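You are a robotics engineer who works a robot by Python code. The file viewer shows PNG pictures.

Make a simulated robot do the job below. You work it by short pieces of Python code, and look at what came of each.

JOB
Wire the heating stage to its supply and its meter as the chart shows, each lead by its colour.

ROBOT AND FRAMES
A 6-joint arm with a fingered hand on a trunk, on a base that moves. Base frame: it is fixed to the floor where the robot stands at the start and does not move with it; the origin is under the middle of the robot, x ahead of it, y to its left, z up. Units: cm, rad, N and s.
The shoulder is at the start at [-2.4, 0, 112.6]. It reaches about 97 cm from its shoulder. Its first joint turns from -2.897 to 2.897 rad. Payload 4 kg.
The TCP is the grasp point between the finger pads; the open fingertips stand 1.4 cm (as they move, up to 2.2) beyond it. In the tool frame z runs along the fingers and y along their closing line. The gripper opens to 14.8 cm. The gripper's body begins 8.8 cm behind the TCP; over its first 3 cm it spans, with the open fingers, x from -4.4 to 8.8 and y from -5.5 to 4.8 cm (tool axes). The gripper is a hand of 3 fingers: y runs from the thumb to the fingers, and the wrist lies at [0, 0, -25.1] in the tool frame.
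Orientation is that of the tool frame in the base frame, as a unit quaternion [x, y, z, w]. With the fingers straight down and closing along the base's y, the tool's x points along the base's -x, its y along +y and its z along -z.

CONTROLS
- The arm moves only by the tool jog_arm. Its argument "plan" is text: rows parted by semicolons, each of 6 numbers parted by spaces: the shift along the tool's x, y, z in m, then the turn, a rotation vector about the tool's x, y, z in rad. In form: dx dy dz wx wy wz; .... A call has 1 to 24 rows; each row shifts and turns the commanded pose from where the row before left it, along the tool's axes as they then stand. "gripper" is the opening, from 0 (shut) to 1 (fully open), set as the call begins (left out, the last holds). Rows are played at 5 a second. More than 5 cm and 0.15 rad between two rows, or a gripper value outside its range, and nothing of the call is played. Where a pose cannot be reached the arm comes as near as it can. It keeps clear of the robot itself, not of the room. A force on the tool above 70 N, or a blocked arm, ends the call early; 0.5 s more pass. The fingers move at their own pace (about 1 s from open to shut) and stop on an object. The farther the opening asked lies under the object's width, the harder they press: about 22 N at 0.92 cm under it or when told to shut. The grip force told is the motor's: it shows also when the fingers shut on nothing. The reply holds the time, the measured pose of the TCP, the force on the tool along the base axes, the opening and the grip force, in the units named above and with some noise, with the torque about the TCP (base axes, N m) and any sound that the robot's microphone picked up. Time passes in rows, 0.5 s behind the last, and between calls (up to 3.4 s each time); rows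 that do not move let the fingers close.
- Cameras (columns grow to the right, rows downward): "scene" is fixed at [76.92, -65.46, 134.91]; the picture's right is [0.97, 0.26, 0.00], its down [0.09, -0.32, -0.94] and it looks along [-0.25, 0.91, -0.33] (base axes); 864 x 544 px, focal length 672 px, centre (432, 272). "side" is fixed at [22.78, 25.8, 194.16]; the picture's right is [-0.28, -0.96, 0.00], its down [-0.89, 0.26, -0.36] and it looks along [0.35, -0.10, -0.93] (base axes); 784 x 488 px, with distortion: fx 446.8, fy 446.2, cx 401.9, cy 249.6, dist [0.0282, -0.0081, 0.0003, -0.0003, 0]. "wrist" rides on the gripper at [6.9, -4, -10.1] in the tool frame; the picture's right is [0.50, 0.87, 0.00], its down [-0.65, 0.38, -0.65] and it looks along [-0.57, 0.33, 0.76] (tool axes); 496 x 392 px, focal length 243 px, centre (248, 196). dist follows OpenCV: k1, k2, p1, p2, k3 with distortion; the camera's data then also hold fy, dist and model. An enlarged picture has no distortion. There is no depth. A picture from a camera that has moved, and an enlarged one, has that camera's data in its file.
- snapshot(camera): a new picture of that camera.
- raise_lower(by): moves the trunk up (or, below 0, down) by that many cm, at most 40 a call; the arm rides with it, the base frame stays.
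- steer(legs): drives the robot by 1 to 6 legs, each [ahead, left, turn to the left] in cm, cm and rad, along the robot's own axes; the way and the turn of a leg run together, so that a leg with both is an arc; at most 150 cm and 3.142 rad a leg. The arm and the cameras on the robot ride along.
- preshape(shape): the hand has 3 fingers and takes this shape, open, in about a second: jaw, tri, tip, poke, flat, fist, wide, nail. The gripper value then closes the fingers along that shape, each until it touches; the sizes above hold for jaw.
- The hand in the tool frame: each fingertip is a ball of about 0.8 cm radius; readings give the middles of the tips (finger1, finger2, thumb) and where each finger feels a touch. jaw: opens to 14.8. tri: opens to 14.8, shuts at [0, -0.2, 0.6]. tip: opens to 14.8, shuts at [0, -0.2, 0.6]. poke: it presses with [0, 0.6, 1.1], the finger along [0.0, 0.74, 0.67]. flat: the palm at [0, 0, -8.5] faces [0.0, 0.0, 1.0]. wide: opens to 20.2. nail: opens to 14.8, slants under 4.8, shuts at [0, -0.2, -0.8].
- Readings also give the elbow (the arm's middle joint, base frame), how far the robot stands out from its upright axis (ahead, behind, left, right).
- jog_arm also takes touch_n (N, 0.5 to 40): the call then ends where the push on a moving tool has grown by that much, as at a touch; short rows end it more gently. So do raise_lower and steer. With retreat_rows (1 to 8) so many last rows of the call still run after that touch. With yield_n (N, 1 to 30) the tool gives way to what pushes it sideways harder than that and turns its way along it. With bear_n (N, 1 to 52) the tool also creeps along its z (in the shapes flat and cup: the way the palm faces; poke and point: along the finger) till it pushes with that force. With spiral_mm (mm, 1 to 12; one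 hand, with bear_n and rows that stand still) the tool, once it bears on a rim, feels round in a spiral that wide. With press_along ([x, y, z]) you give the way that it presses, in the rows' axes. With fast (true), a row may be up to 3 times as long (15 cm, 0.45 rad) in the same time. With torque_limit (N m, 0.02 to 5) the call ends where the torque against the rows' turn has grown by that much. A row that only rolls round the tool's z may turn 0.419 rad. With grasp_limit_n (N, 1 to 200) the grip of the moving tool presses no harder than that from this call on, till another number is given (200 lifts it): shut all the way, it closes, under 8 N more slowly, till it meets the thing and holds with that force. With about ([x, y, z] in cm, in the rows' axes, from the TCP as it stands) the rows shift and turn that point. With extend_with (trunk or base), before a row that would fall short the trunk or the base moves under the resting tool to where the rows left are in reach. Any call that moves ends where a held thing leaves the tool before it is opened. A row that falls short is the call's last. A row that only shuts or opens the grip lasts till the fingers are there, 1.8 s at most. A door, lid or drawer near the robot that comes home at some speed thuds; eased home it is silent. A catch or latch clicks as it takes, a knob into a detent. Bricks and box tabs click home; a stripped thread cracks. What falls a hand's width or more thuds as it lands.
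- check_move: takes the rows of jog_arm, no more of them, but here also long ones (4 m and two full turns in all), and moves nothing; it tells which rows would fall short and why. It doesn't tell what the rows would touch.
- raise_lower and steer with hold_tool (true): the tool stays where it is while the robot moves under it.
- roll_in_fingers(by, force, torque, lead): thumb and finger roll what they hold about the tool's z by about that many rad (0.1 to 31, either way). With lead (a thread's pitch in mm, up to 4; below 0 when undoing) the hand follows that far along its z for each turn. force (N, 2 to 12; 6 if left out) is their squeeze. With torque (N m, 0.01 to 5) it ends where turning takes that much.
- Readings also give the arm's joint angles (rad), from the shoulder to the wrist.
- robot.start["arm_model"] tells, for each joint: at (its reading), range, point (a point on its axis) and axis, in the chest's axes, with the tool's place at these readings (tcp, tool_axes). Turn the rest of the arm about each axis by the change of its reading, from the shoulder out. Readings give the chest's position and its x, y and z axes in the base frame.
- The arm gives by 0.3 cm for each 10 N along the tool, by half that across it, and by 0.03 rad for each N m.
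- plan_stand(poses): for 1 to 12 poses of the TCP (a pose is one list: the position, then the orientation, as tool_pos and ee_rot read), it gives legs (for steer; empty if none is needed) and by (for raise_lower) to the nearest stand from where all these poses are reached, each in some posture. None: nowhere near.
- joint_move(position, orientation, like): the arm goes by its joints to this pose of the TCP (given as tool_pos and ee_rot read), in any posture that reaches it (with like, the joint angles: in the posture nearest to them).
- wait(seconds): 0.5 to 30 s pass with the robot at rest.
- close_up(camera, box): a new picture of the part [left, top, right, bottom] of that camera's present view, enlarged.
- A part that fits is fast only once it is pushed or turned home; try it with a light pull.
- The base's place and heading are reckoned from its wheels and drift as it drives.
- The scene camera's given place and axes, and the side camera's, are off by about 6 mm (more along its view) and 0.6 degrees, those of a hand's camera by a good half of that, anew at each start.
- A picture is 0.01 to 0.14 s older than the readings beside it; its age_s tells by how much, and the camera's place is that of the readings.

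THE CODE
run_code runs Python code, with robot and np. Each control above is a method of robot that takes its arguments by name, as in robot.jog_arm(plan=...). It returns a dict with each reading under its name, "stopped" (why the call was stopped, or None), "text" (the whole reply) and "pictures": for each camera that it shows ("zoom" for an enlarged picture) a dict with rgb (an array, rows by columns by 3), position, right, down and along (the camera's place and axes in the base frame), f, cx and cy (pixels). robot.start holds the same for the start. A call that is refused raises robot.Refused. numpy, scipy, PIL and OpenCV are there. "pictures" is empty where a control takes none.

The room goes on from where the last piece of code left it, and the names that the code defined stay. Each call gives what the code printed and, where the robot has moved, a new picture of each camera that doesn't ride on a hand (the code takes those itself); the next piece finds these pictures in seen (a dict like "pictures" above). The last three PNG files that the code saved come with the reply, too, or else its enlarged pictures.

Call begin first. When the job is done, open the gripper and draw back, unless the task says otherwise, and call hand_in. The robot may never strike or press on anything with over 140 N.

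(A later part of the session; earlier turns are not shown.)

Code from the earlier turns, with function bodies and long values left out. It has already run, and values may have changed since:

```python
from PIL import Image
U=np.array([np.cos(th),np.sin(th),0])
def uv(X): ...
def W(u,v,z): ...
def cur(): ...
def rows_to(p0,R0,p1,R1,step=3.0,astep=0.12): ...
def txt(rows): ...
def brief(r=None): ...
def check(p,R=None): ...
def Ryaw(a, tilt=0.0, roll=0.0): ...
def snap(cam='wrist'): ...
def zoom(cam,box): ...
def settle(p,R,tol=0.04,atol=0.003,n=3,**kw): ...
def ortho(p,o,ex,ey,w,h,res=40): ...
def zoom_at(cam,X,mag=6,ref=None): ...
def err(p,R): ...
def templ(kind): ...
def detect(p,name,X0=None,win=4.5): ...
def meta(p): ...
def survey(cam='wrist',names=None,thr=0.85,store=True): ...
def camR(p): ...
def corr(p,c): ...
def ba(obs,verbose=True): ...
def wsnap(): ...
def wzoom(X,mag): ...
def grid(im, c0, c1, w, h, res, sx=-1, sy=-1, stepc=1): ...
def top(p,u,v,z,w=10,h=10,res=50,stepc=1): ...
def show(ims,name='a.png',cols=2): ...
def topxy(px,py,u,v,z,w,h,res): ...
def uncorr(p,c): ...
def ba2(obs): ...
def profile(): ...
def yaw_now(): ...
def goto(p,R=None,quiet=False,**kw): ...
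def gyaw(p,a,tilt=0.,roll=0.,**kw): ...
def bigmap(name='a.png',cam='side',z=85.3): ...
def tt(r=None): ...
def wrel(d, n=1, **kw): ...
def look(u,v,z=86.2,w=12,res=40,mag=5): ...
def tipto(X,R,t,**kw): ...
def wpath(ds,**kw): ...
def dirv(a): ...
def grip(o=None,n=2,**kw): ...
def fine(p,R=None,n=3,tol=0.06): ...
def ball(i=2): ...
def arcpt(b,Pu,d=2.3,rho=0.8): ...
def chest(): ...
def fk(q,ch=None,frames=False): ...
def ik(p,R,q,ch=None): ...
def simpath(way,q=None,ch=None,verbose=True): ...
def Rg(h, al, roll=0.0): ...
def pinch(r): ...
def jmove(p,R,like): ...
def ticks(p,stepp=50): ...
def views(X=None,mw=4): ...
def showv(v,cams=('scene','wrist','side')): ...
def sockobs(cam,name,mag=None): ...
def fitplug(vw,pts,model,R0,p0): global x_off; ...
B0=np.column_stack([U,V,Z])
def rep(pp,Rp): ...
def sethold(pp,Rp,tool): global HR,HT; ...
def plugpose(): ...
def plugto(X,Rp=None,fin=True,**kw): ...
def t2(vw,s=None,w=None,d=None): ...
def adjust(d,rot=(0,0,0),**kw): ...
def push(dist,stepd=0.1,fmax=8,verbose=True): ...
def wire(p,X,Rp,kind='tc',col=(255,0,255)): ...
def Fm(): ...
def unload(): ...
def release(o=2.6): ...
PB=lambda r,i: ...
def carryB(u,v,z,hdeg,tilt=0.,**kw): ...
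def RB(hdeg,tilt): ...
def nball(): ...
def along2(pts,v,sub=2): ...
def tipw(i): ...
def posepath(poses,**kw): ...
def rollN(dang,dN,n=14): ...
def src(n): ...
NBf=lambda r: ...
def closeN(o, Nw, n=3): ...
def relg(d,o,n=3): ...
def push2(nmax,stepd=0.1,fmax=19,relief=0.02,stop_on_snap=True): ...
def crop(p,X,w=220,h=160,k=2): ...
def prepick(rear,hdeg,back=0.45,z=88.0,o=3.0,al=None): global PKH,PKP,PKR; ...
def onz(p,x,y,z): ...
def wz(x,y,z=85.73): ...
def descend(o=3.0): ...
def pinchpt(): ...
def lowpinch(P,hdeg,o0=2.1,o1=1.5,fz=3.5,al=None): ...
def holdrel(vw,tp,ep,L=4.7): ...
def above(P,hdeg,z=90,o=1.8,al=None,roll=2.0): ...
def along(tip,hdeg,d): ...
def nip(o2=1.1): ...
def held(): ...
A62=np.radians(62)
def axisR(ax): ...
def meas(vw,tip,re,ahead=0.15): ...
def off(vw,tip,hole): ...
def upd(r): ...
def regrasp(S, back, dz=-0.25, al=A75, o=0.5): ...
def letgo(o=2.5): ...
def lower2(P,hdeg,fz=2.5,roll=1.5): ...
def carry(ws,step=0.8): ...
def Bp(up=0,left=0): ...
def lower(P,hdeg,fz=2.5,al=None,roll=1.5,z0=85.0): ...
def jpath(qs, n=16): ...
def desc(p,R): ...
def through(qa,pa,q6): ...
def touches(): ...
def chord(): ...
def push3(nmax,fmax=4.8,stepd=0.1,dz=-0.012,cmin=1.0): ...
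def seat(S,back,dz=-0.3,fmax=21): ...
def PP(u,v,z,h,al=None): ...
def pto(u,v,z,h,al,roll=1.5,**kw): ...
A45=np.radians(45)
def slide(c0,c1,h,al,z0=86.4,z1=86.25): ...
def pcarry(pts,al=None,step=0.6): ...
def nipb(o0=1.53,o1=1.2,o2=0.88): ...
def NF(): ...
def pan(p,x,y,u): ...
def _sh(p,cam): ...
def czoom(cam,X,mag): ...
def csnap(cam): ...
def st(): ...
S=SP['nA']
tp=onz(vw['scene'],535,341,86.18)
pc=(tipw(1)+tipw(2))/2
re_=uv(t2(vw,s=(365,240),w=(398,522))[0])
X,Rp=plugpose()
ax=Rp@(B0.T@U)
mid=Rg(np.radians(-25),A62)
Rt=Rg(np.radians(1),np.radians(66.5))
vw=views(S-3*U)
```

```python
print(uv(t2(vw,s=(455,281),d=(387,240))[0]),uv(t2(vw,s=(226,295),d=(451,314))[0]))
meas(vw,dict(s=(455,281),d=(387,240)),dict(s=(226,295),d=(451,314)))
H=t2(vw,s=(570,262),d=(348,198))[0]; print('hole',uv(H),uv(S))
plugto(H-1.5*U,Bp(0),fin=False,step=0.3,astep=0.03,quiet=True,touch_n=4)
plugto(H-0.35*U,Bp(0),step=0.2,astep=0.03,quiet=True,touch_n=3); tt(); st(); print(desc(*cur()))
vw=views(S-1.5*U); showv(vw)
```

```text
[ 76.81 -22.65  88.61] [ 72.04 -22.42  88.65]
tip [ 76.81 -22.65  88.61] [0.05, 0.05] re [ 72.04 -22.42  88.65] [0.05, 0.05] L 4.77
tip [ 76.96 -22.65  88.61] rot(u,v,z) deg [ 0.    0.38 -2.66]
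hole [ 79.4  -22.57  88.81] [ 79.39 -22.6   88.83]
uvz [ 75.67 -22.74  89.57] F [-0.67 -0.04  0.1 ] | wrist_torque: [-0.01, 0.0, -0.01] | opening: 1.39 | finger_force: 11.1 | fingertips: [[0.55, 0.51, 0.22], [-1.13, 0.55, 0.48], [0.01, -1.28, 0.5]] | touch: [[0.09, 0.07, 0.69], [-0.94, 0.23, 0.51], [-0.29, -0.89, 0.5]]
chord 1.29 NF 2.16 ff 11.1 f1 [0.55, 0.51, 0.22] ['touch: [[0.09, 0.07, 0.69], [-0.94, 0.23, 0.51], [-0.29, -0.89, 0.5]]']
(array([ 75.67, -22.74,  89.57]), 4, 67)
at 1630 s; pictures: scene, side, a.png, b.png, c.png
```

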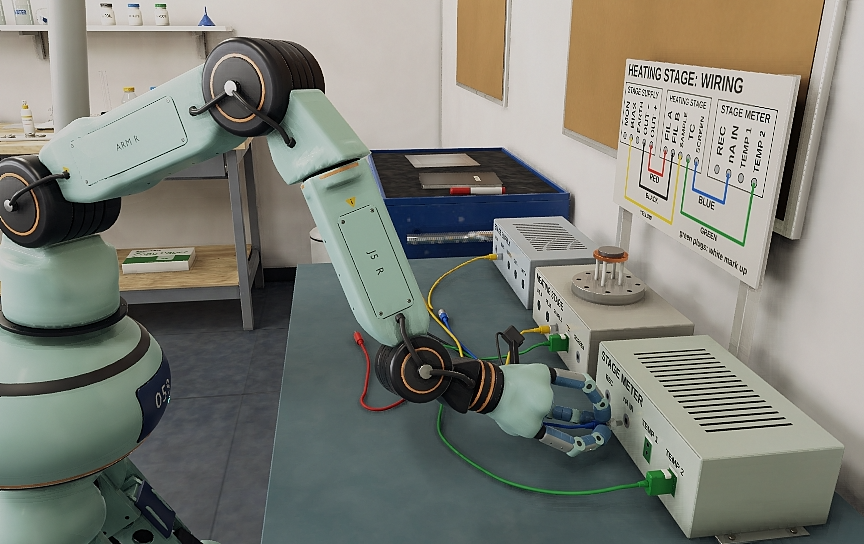

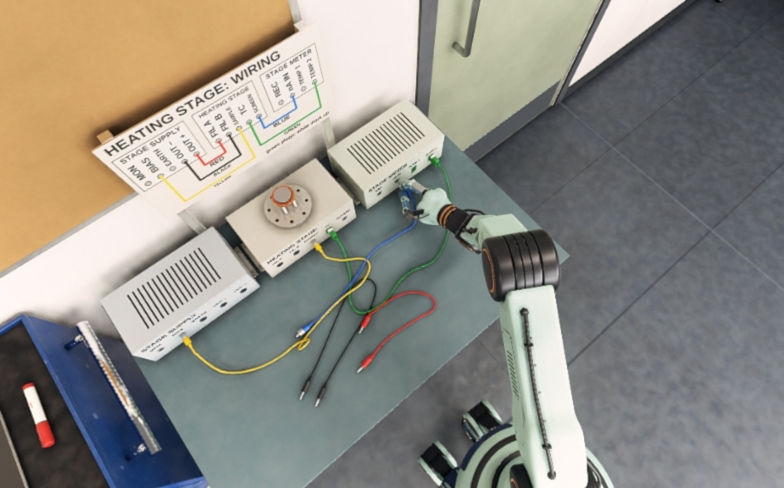

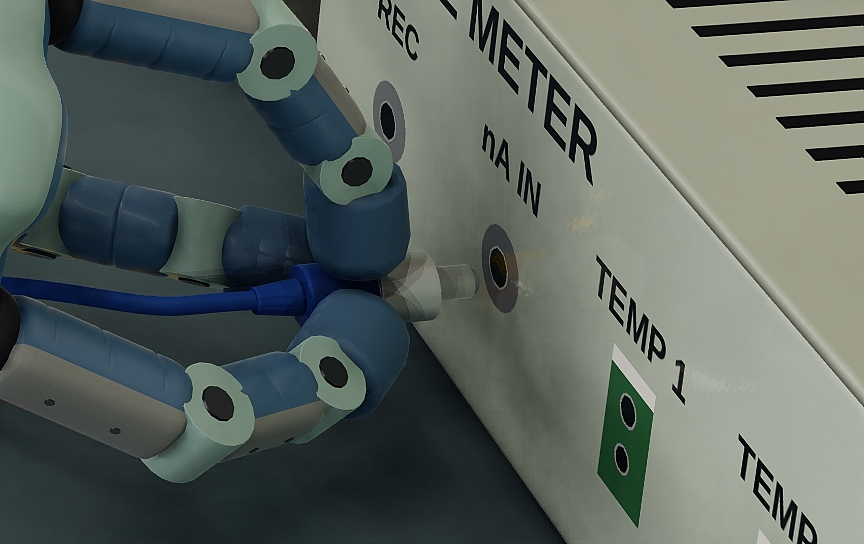

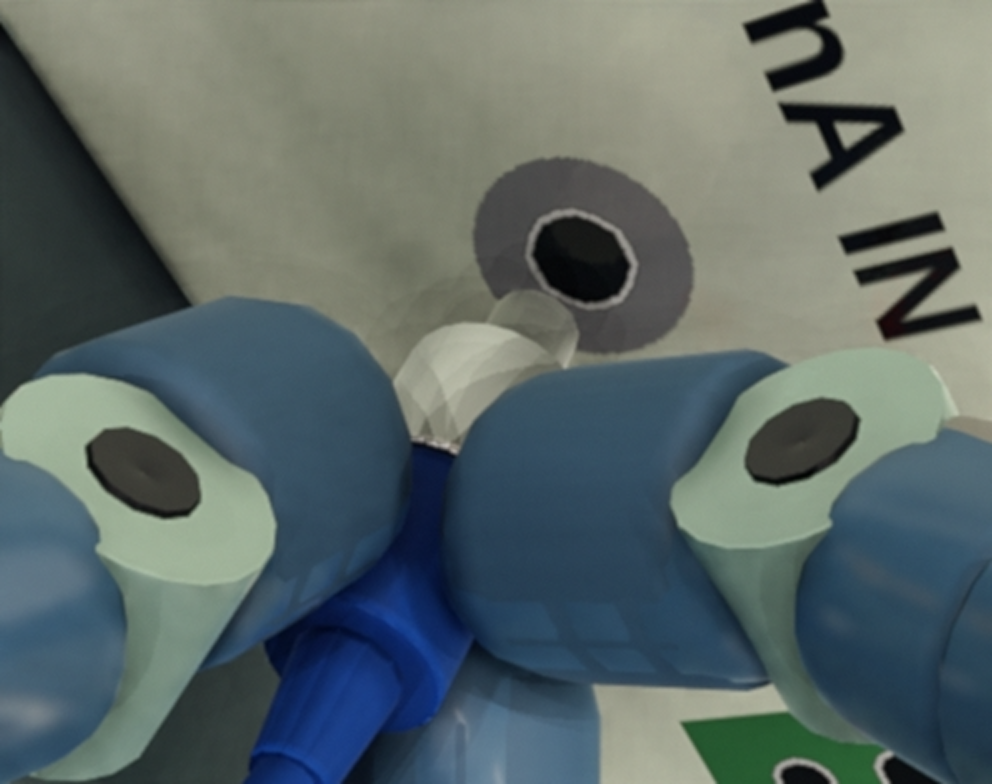

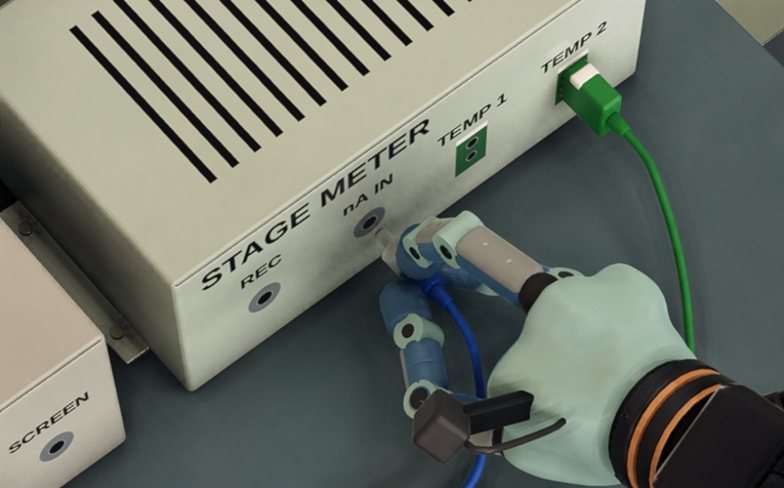

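```python
d=off(vw,dict(s=(478,281),w=(542,322)),dict(s=(498,268),w=(582,259)))
wrel((max(d[0]-0.22,0),d[1],d[2]),3); tt()
def near(S,ks=3):
    global vw
    vw=views(S-1.5*U)
    showv(vw)
near(S)
```

```text
tip [ 78.93 -22.74  88.7 ] hole [ 79.43 -22.59  88.91] off [0.5  0.15 0.21]
uvz [ 75.95 -22.59  89.78] F [-0.12  0.49 -0.1 ] | wrist_torque: [0.0, 0.03, 0.03] | opening: 1.39 | finger_force: 11.6 | fingertips: [[0.55, 0.51, 0.22], [-1.13, 0.55, 0.48], [0.01, -1.28, 0.5]] | touch: [[0.09, 0.14, 0.6], [-0.89, 0.2, 0.53], [-0.24, -0.89, 0.52]]
at 1631 s; pictures: scene, side, a.png, b.png, c.png
```

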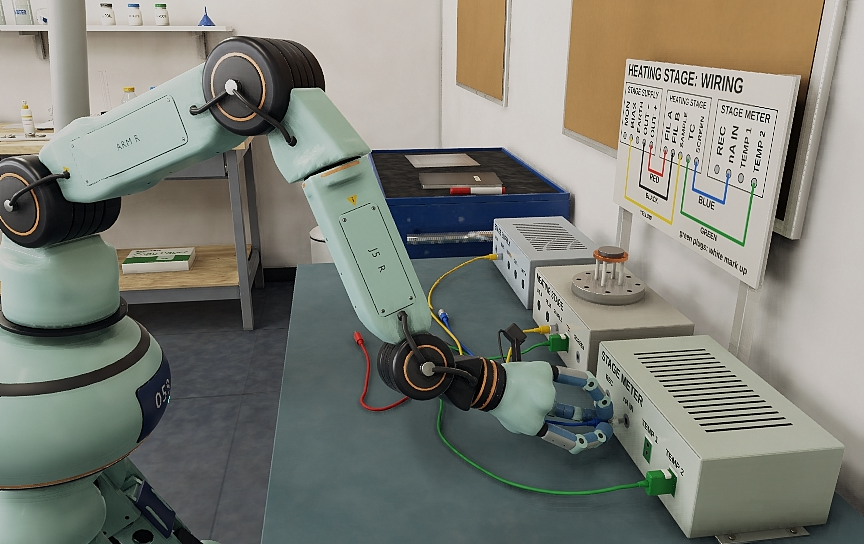

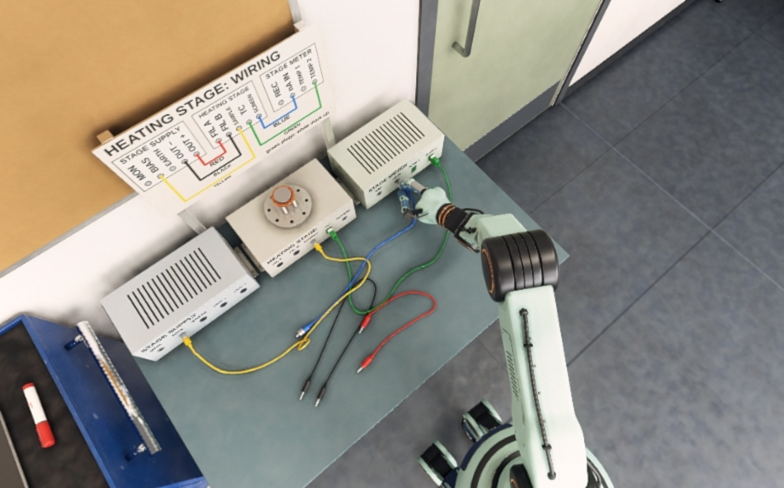

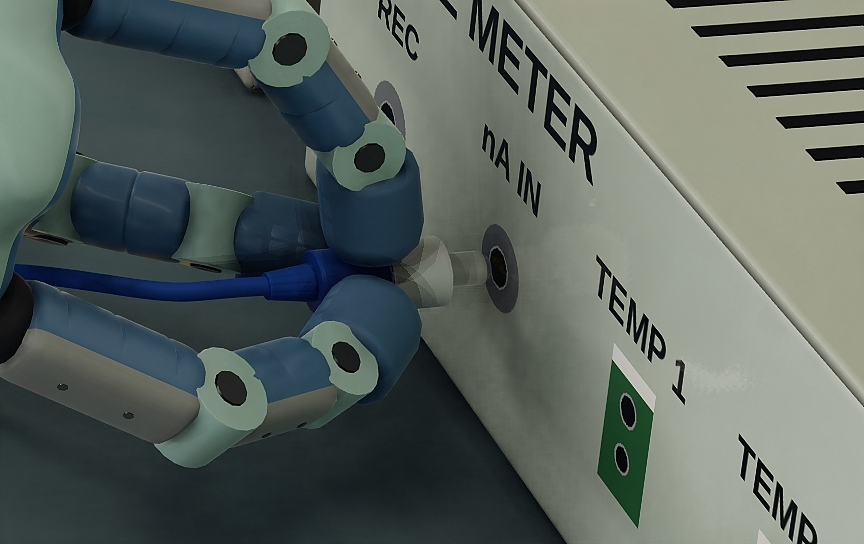

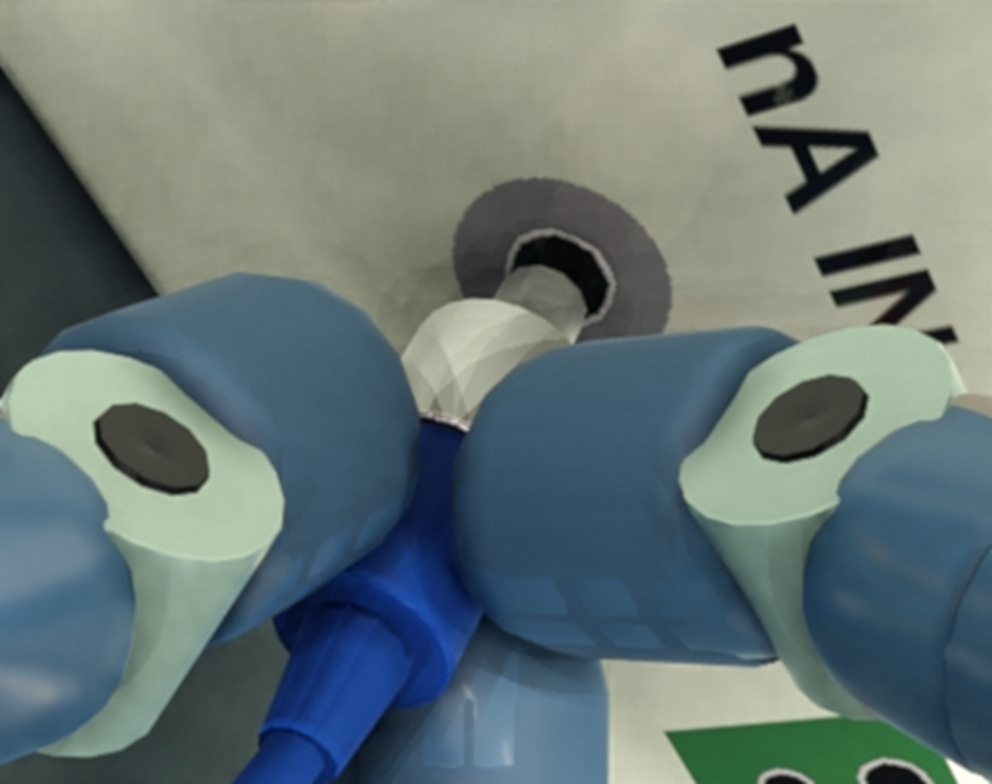

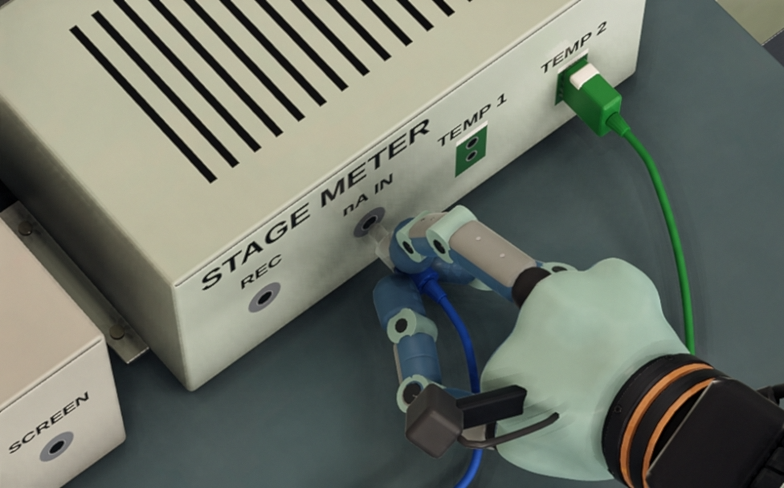

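```python
F,hd_=push2(20,0.1,11,relief=0.02,stop_on_snap=True); st()
near(S)
```

```text
[ 79.27 -22.45  88.88] F [-0.19  0.27 -0.31] ff 11.9  
[ 79.5  -22.46  89.02] F [ 0.05 -0.32  0.17] ff 11.8  
[ 79.64 -22.41  88.91] F [-1.3  -0.53 -0.64] ff 11.4  
[ 79.69 -22.46  89.  ] F [-1.84 -0.31 -0.35] ff 11.6  
[ 79.73 -22.49  89.  ] F [-1.92 -0.27 -0.09] ff 11.8  
[ 79.83 -22.55  89.15] F [-2.87  0.33  0.38] ff 17.9  
[ 79.88 -22.58  89.13] F [-3.94  0.3   1.28] ff 17.5  
[ 79.84 -22.52  89.  ] F [-4.55 -0.3   1.72] ff 18.5  
[ 79.97 -22.56  89.14] F [-4.25 -0.18  0.76] ff 18.3  
[ 80.08 -22.45  89.05] F [-5.69 -0.37  0.94] ff 18.0  
[ 80.04 -22.53  89.13] F [-6.8   0.28  0.78] ff 18.1  
[ 80.1  -22.52  89.12] F [-8.01  0.36  0.11] ff 17.7  
[ 80.13 -22.46  89.06] F [-9.23  0.42  0.22] ff 18.0  
[ 80.33 -22.55  89.08] F [-10.14  -0.04   0.1 ] ff 19.7  
[ 80.37 -22.57  89.08] F [-11.43   0.71   0.97] ff 21.1  
chord 1.26 NF 2.17 ff 21.1 f1 [0.5, 0.34, 0.25] ['touch: [[0.21, -0.05, 0.87], [-0.97, 0.06, 0.37], [-0.21, -0.94, 0.47]]']
at 1651 s; pictures: scene, side, a.png, b.png, c.png
```

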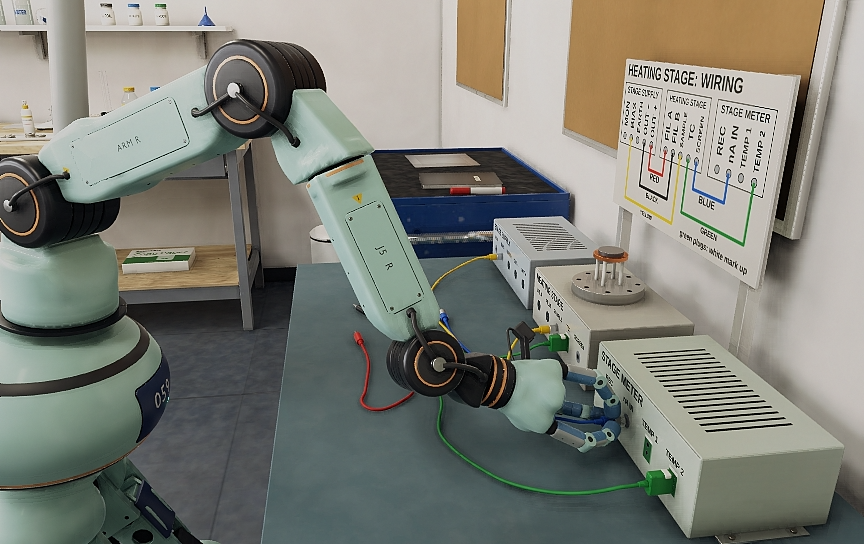

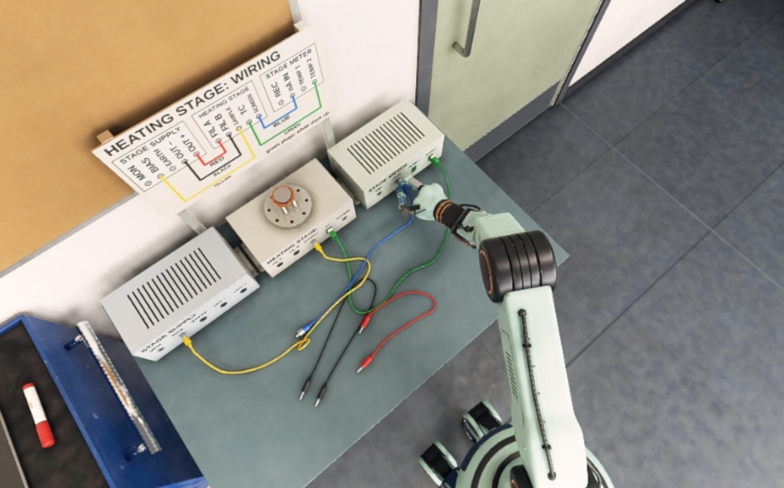

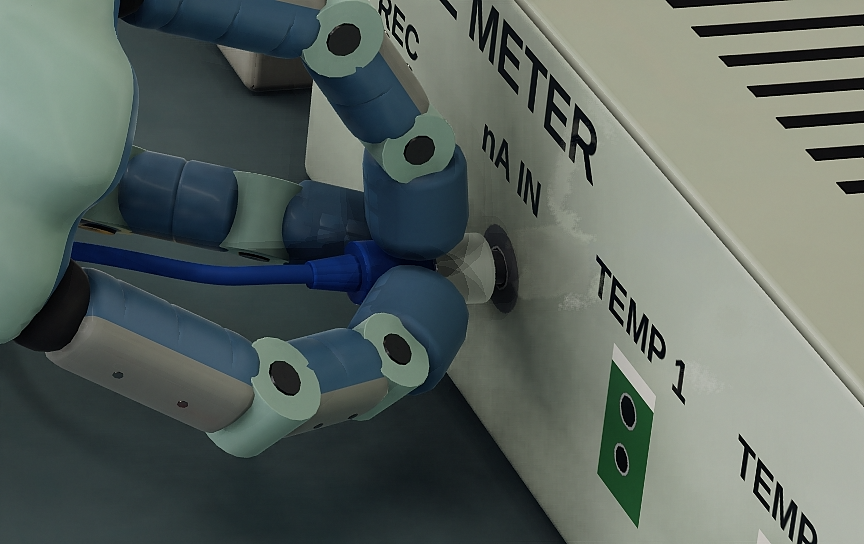

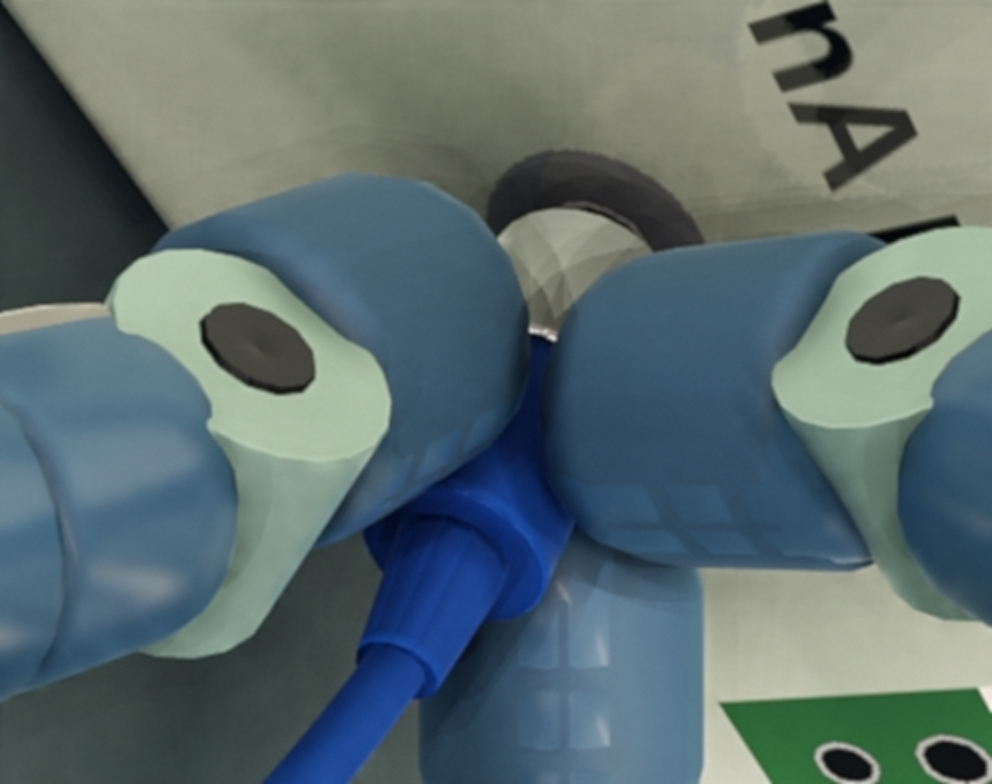

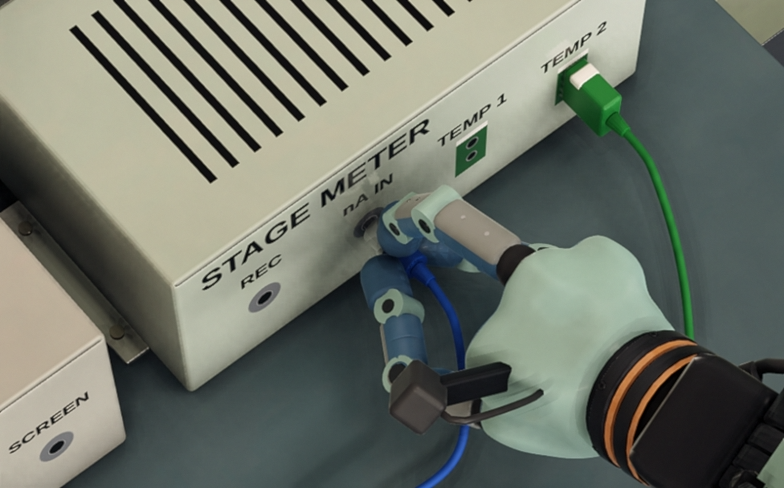

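```python
F,hd_=push2(16,0.1,20,relief=0.02,stop_on_snap=False); st()
near(S)
```

```text
[ 80.27 -22.58  89.17] F [-11.42   0.35  -0.2 ] ff 20.8  
[ 80.53 -22.49  89.13] F [-10.17   0.66   0.42] ff 20.8  
   *** heard: snap
[ 80.7  -22.59  89.04] F [-9.57  0.09  0.53] ff 20.5 ['heard: snap'] 
[ 80.61 -22.53  89.25] F [-10.14  -0.05  -0.08] ff 19.5  
[ 80.62 -22.56  89.22] F [-11.73   0.79   0.43] ff 20.2  
[ 80.73 -22.64  89.18] F [-13.85   1.12   1.06] ff 20.8  
[ 80.74 -22.61  89.2 ] F [-15.98   0.75  -0.32] ff 20.2  
[ 80.82 -22.58  89.23] F [-17.88   0.63  -0.33] ff 20.5  
[ 80.84 -22.55  89.23] F [-18.61  -0.68   0.61] ff 20.5  
[ 80.9  -22.43  89.23] F [-20.2    0.54   1.42] ff 21.7  
chord 1.31 NF 2.30 ff 21.7 f1 [0.32, 0.13, 0.03] ['touch: [[0.3, -0.1, 0.93], [-0.91, 0.15, 0.42], [-0.26, -0.99, 0.38]]']
at 1663 s; pictures: scene, side, a.png, b.png, c.png
```

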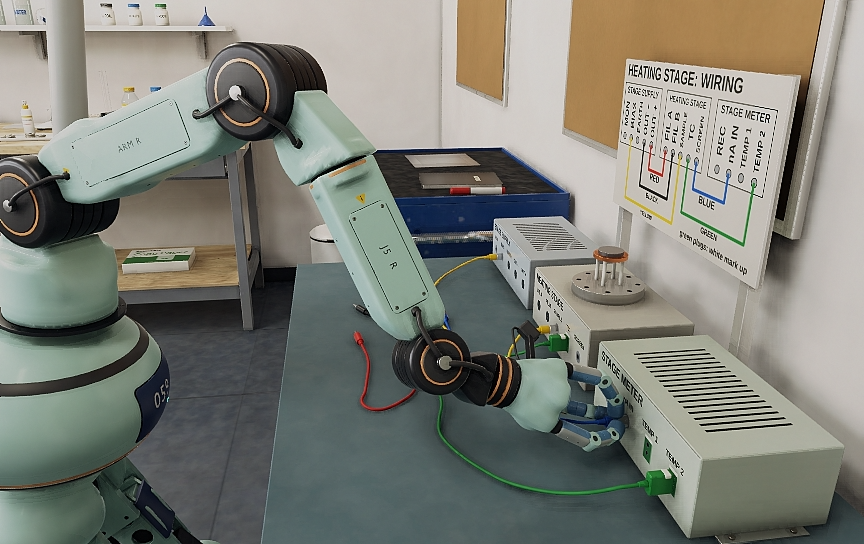

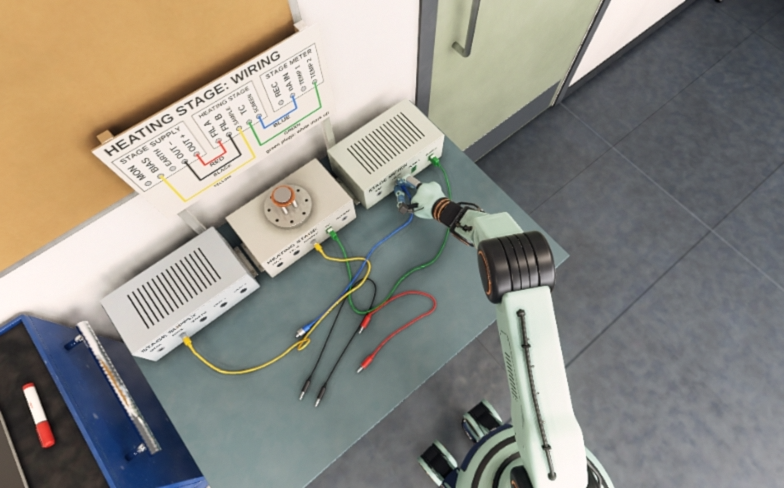

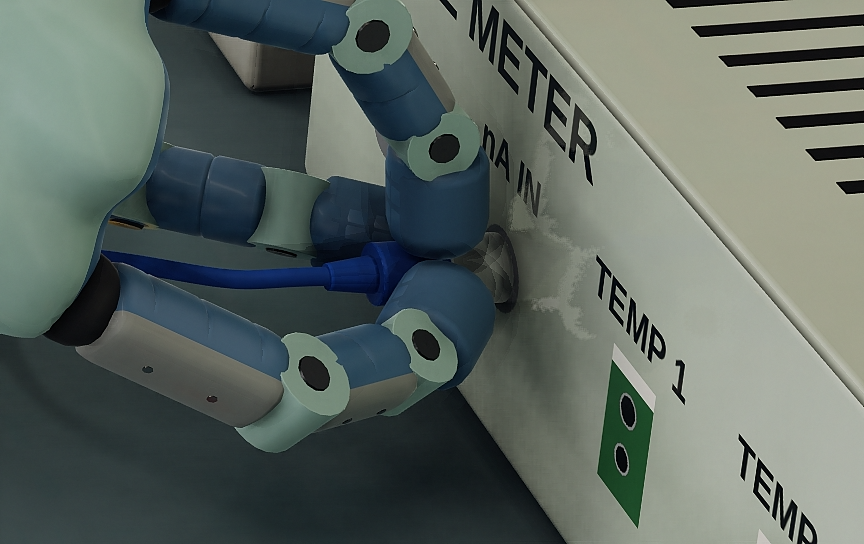

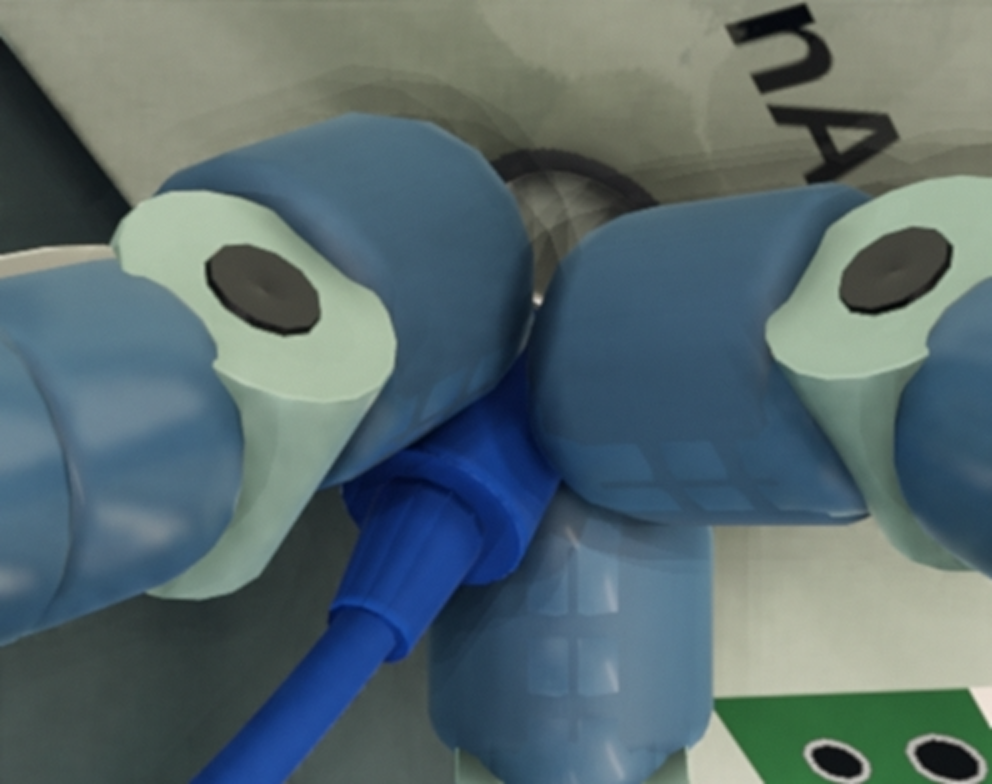

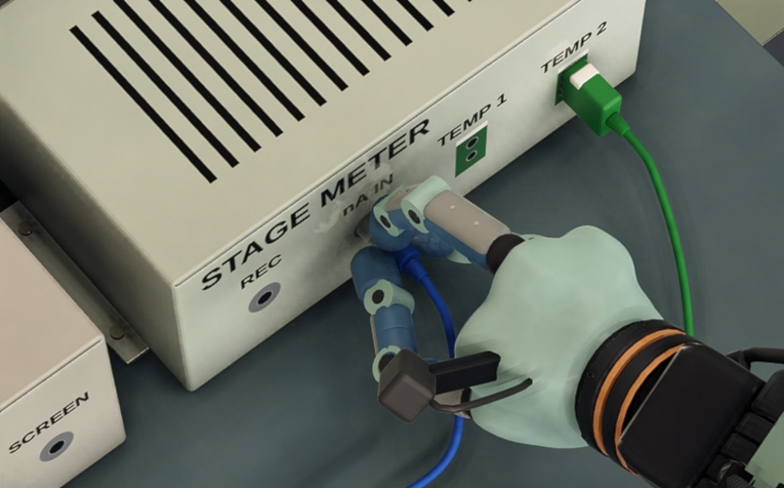

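```python
letgo()
wrel((-2,0,5),3)
Image.fromarray(crop(czoom('scene',S-1.5*U,6),S-1.5*U,130,90,3)).save('c.png')
bigmap('a.png')
pz=czoom('side',W(63,17,85.7),5)
Image.fromarray(top(pz,63,17,85.7,20,14,45)).save('b.png')
```

```text
unloaded [-2.1   0.76  1.61]
uvz [ 77.64 -22.57  89.74] F [-0.74 -0.01  0.69] | wrist_torque: [0.04, 0.05, -0.03] | opening: 2.58 | finger_force: 0.0 | fingertips: [[1.7, 1.01, 0.49], [-1.9, 1.0, 0.63], [0.08, -2.07, 0.49]] | touch: [[1.29, 1.3, 1.46], -, -]
uvz [ 72.55 -22.65  97.38] F [0.17 0.14 0.9 ] | wrist_torque: [0.01, 0.01, -0.01] | opening: 2.56 | finger_force: 0.1 | fingertips: [[1.68, 0.96, 0.61], [-1.9, 1.0, 0.63], [0.08, -2.07, 0.49]]
at 1675 s; pictures: scene, side, c.png, a.png, b.png
```

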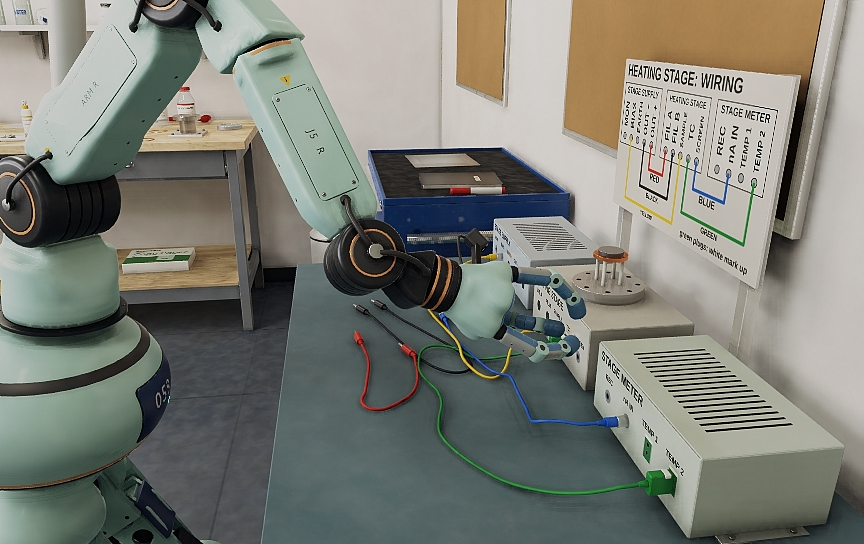

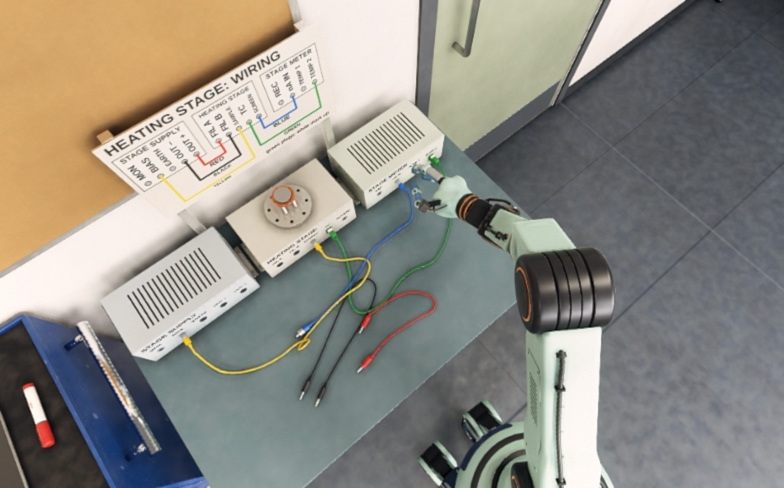

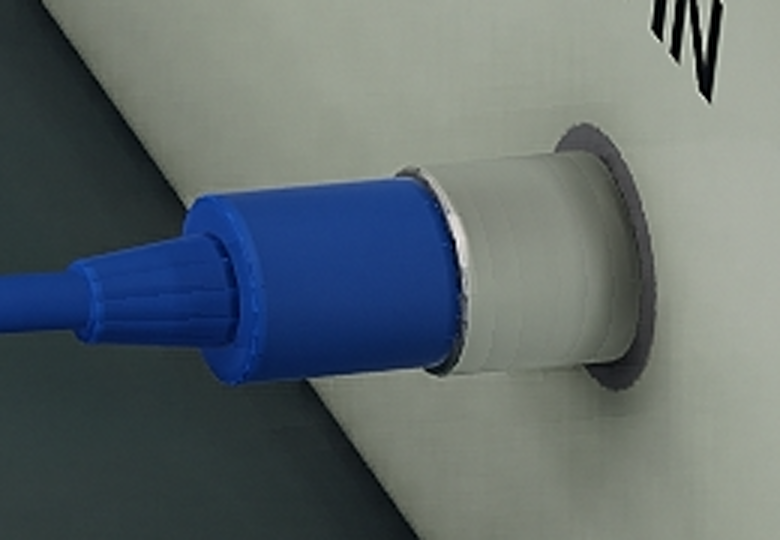

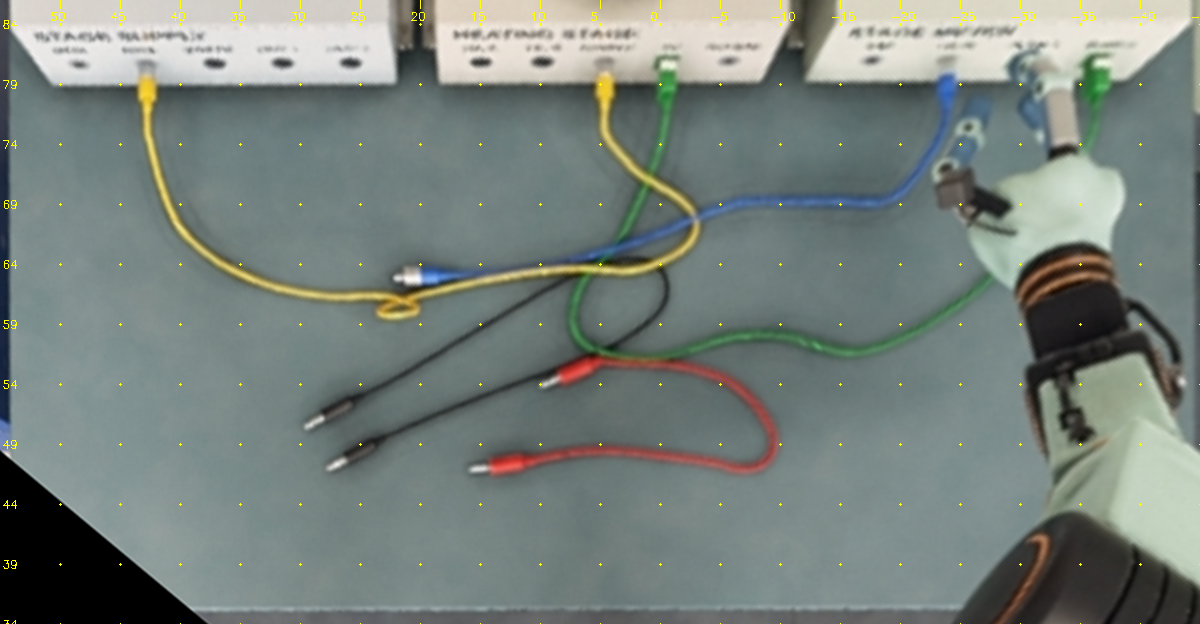

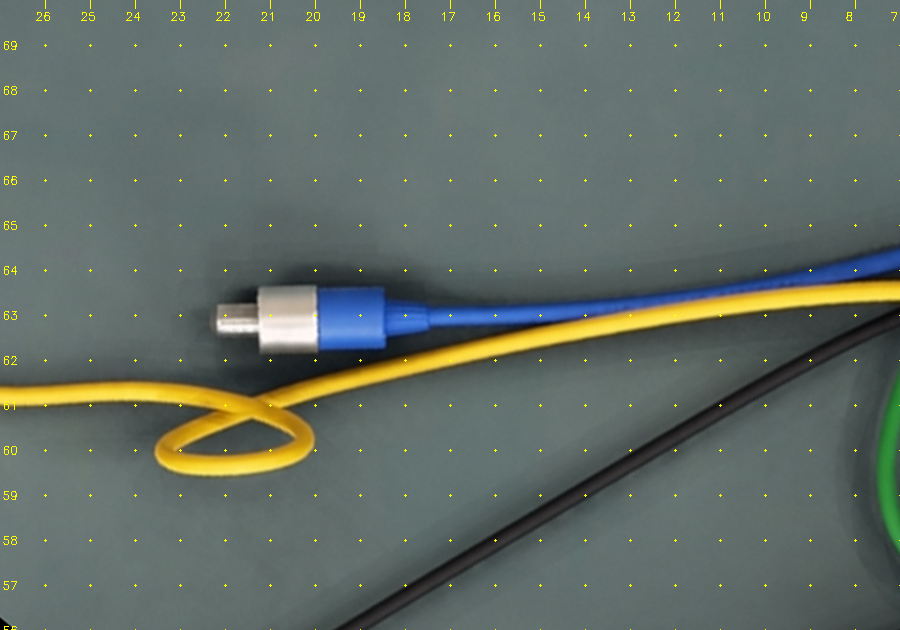

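```python
show([czoom('side',W(66,2,86),6),czoom('scene',W(66,2,86),6)],'a.png',cols=1)
```

```text
at 1675 s; pictures: a.png
```

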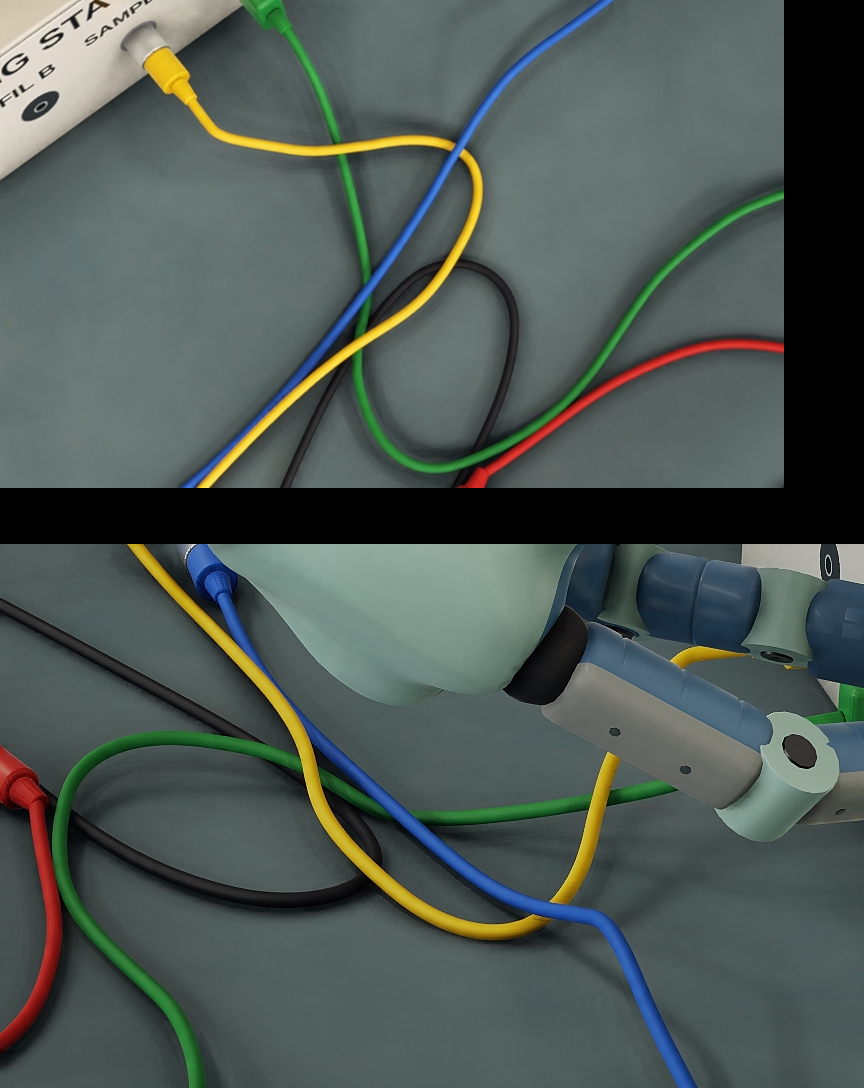

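```python
P=along((62.95,22.3),90,2.9)
ws=[PP(66,-5,103,10,A62),PP(64,12,101,55),PP(*P,95,90,A45)]
q,ok=simpath(ws+[PP(*P,86.2,90,A45),PP(58,15.7,86,120)])
if ok:
    for p,R in ws: goto(p,R,step=2.5,astep=0.1,quiet=True)
    grip(2.1,4)
    pto(*P,88.8,90,A45,step=0.8,touch_n=4)
    vw=views(W(*P,85.7),2.5); showv(vw)
```

```text
[ 65.89  -5.02 104.02] q [ 0.31  0.35  2.24 -0.7  -0.73  1.4 ] maxstep 0.05 min|q6| 0.73 
[ 64.01  12.01 102.03] q [ 0.17  0.44  2.   -1.59 -0.85  1.78] maxstep 0.11 min|q6| 0.74 
[62.95 19.59 96.01] q [ 0.01  0.68  1.62 -2.17 -1.03  1.94] maxstep 0.09 min|q6| 0.87 
[62.95 19.59 87.21] q [ 0.01  0.85  1.59 -2.09 -0.95  1.79] maxstep 0.05 min|q6| 0.95 
[57.99 15.71 87.03] q [ 0.08  1.03  1.3  -2.39 -1.43  1.6 ] maxstep 0.08 min|q6| 1.04 
   pinch [63.04 19.17 88.91] F [-0.21 -0.24  0.3 ] []
at 1685 s; pictures: scene, side, a.png, b.png, c.png
```

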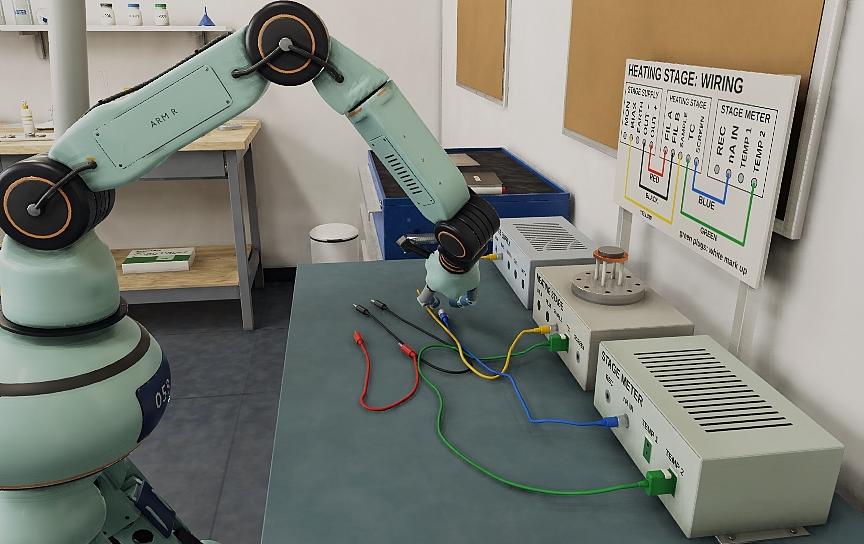

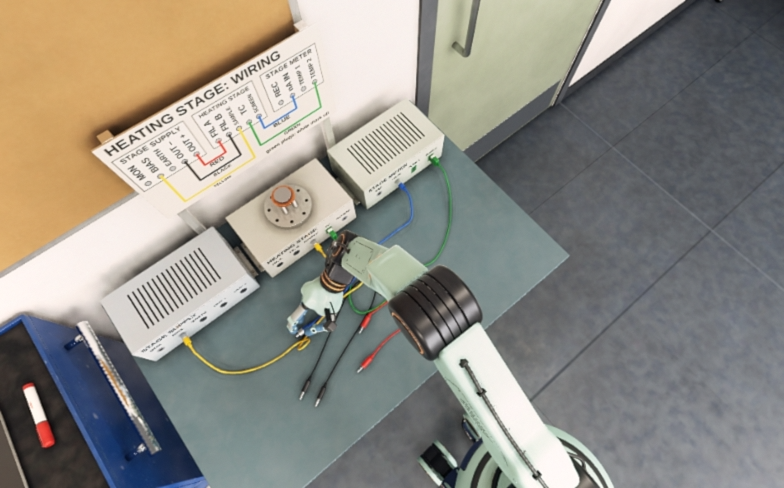

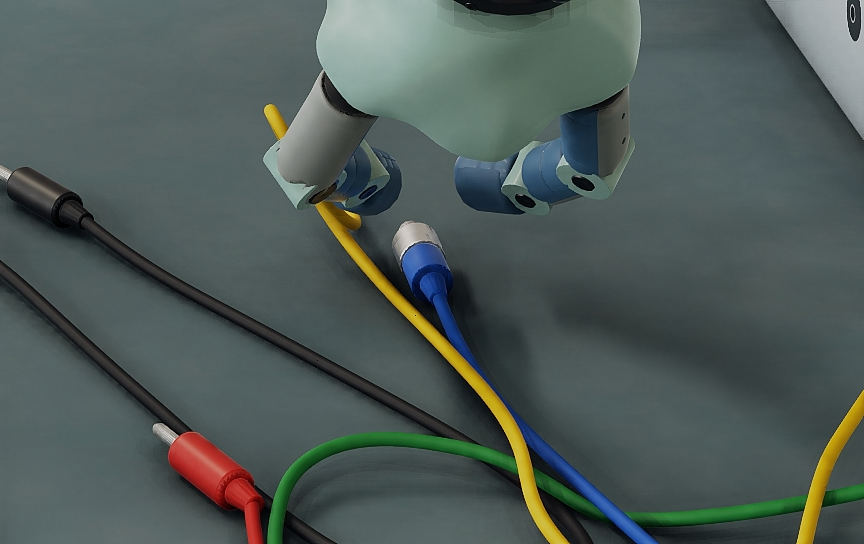

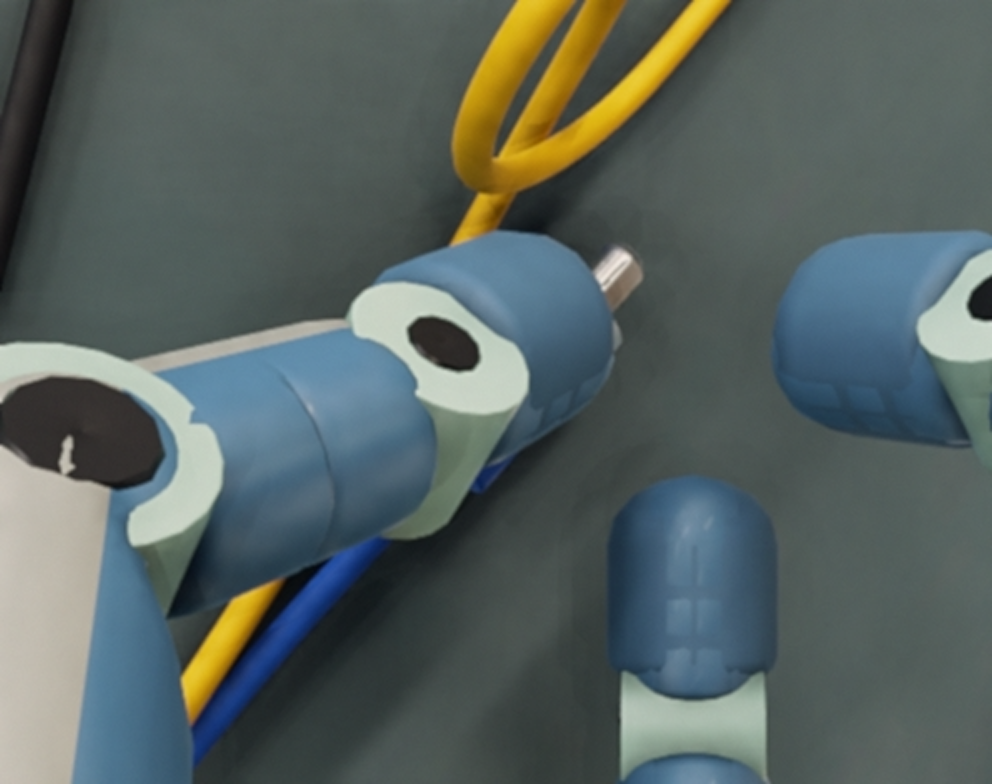

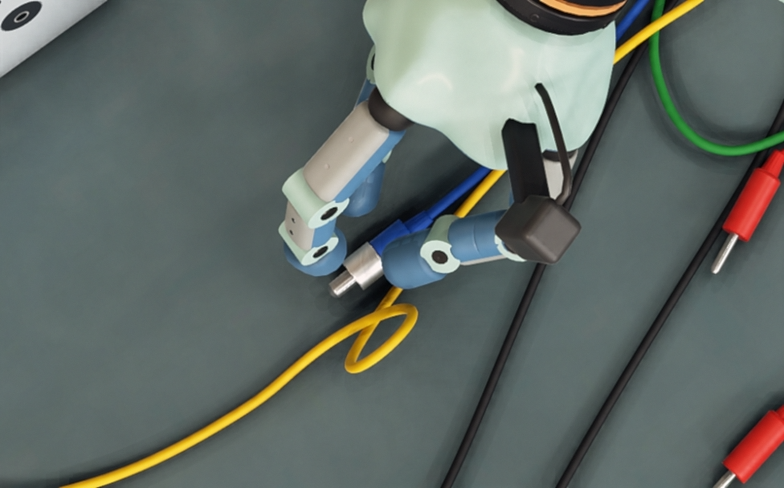

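```python
t=wz(628,257,85.72); print(t)
P=along(t,90,2.9)
slide(P+np.array([0.1,0]),P+np.array([4.2,-0.4]),90,A45,z0=86.55,z1=86.3)
vw=views(W(*(P+np.array([4,0])),85.7),3); showv(vw)
```

```text
[62.99 22.16 85.72]
   pinch [63.12 19.26 88.5 ] F [-0.05  0.13  0.  ] []
   pinch [63.13 19.32 87.54] F [-1.13  0.16  0.1 ] []
   pinch [63.19 19.25 86.43] F [ 0.37 -0.16  0.7 ] []
   pinch [67.22 19.05 86.37] F [-0.59  0.15  0.3 ] []
at 1694 s; pictures: scene, side, a.png, b.png, c.png
```

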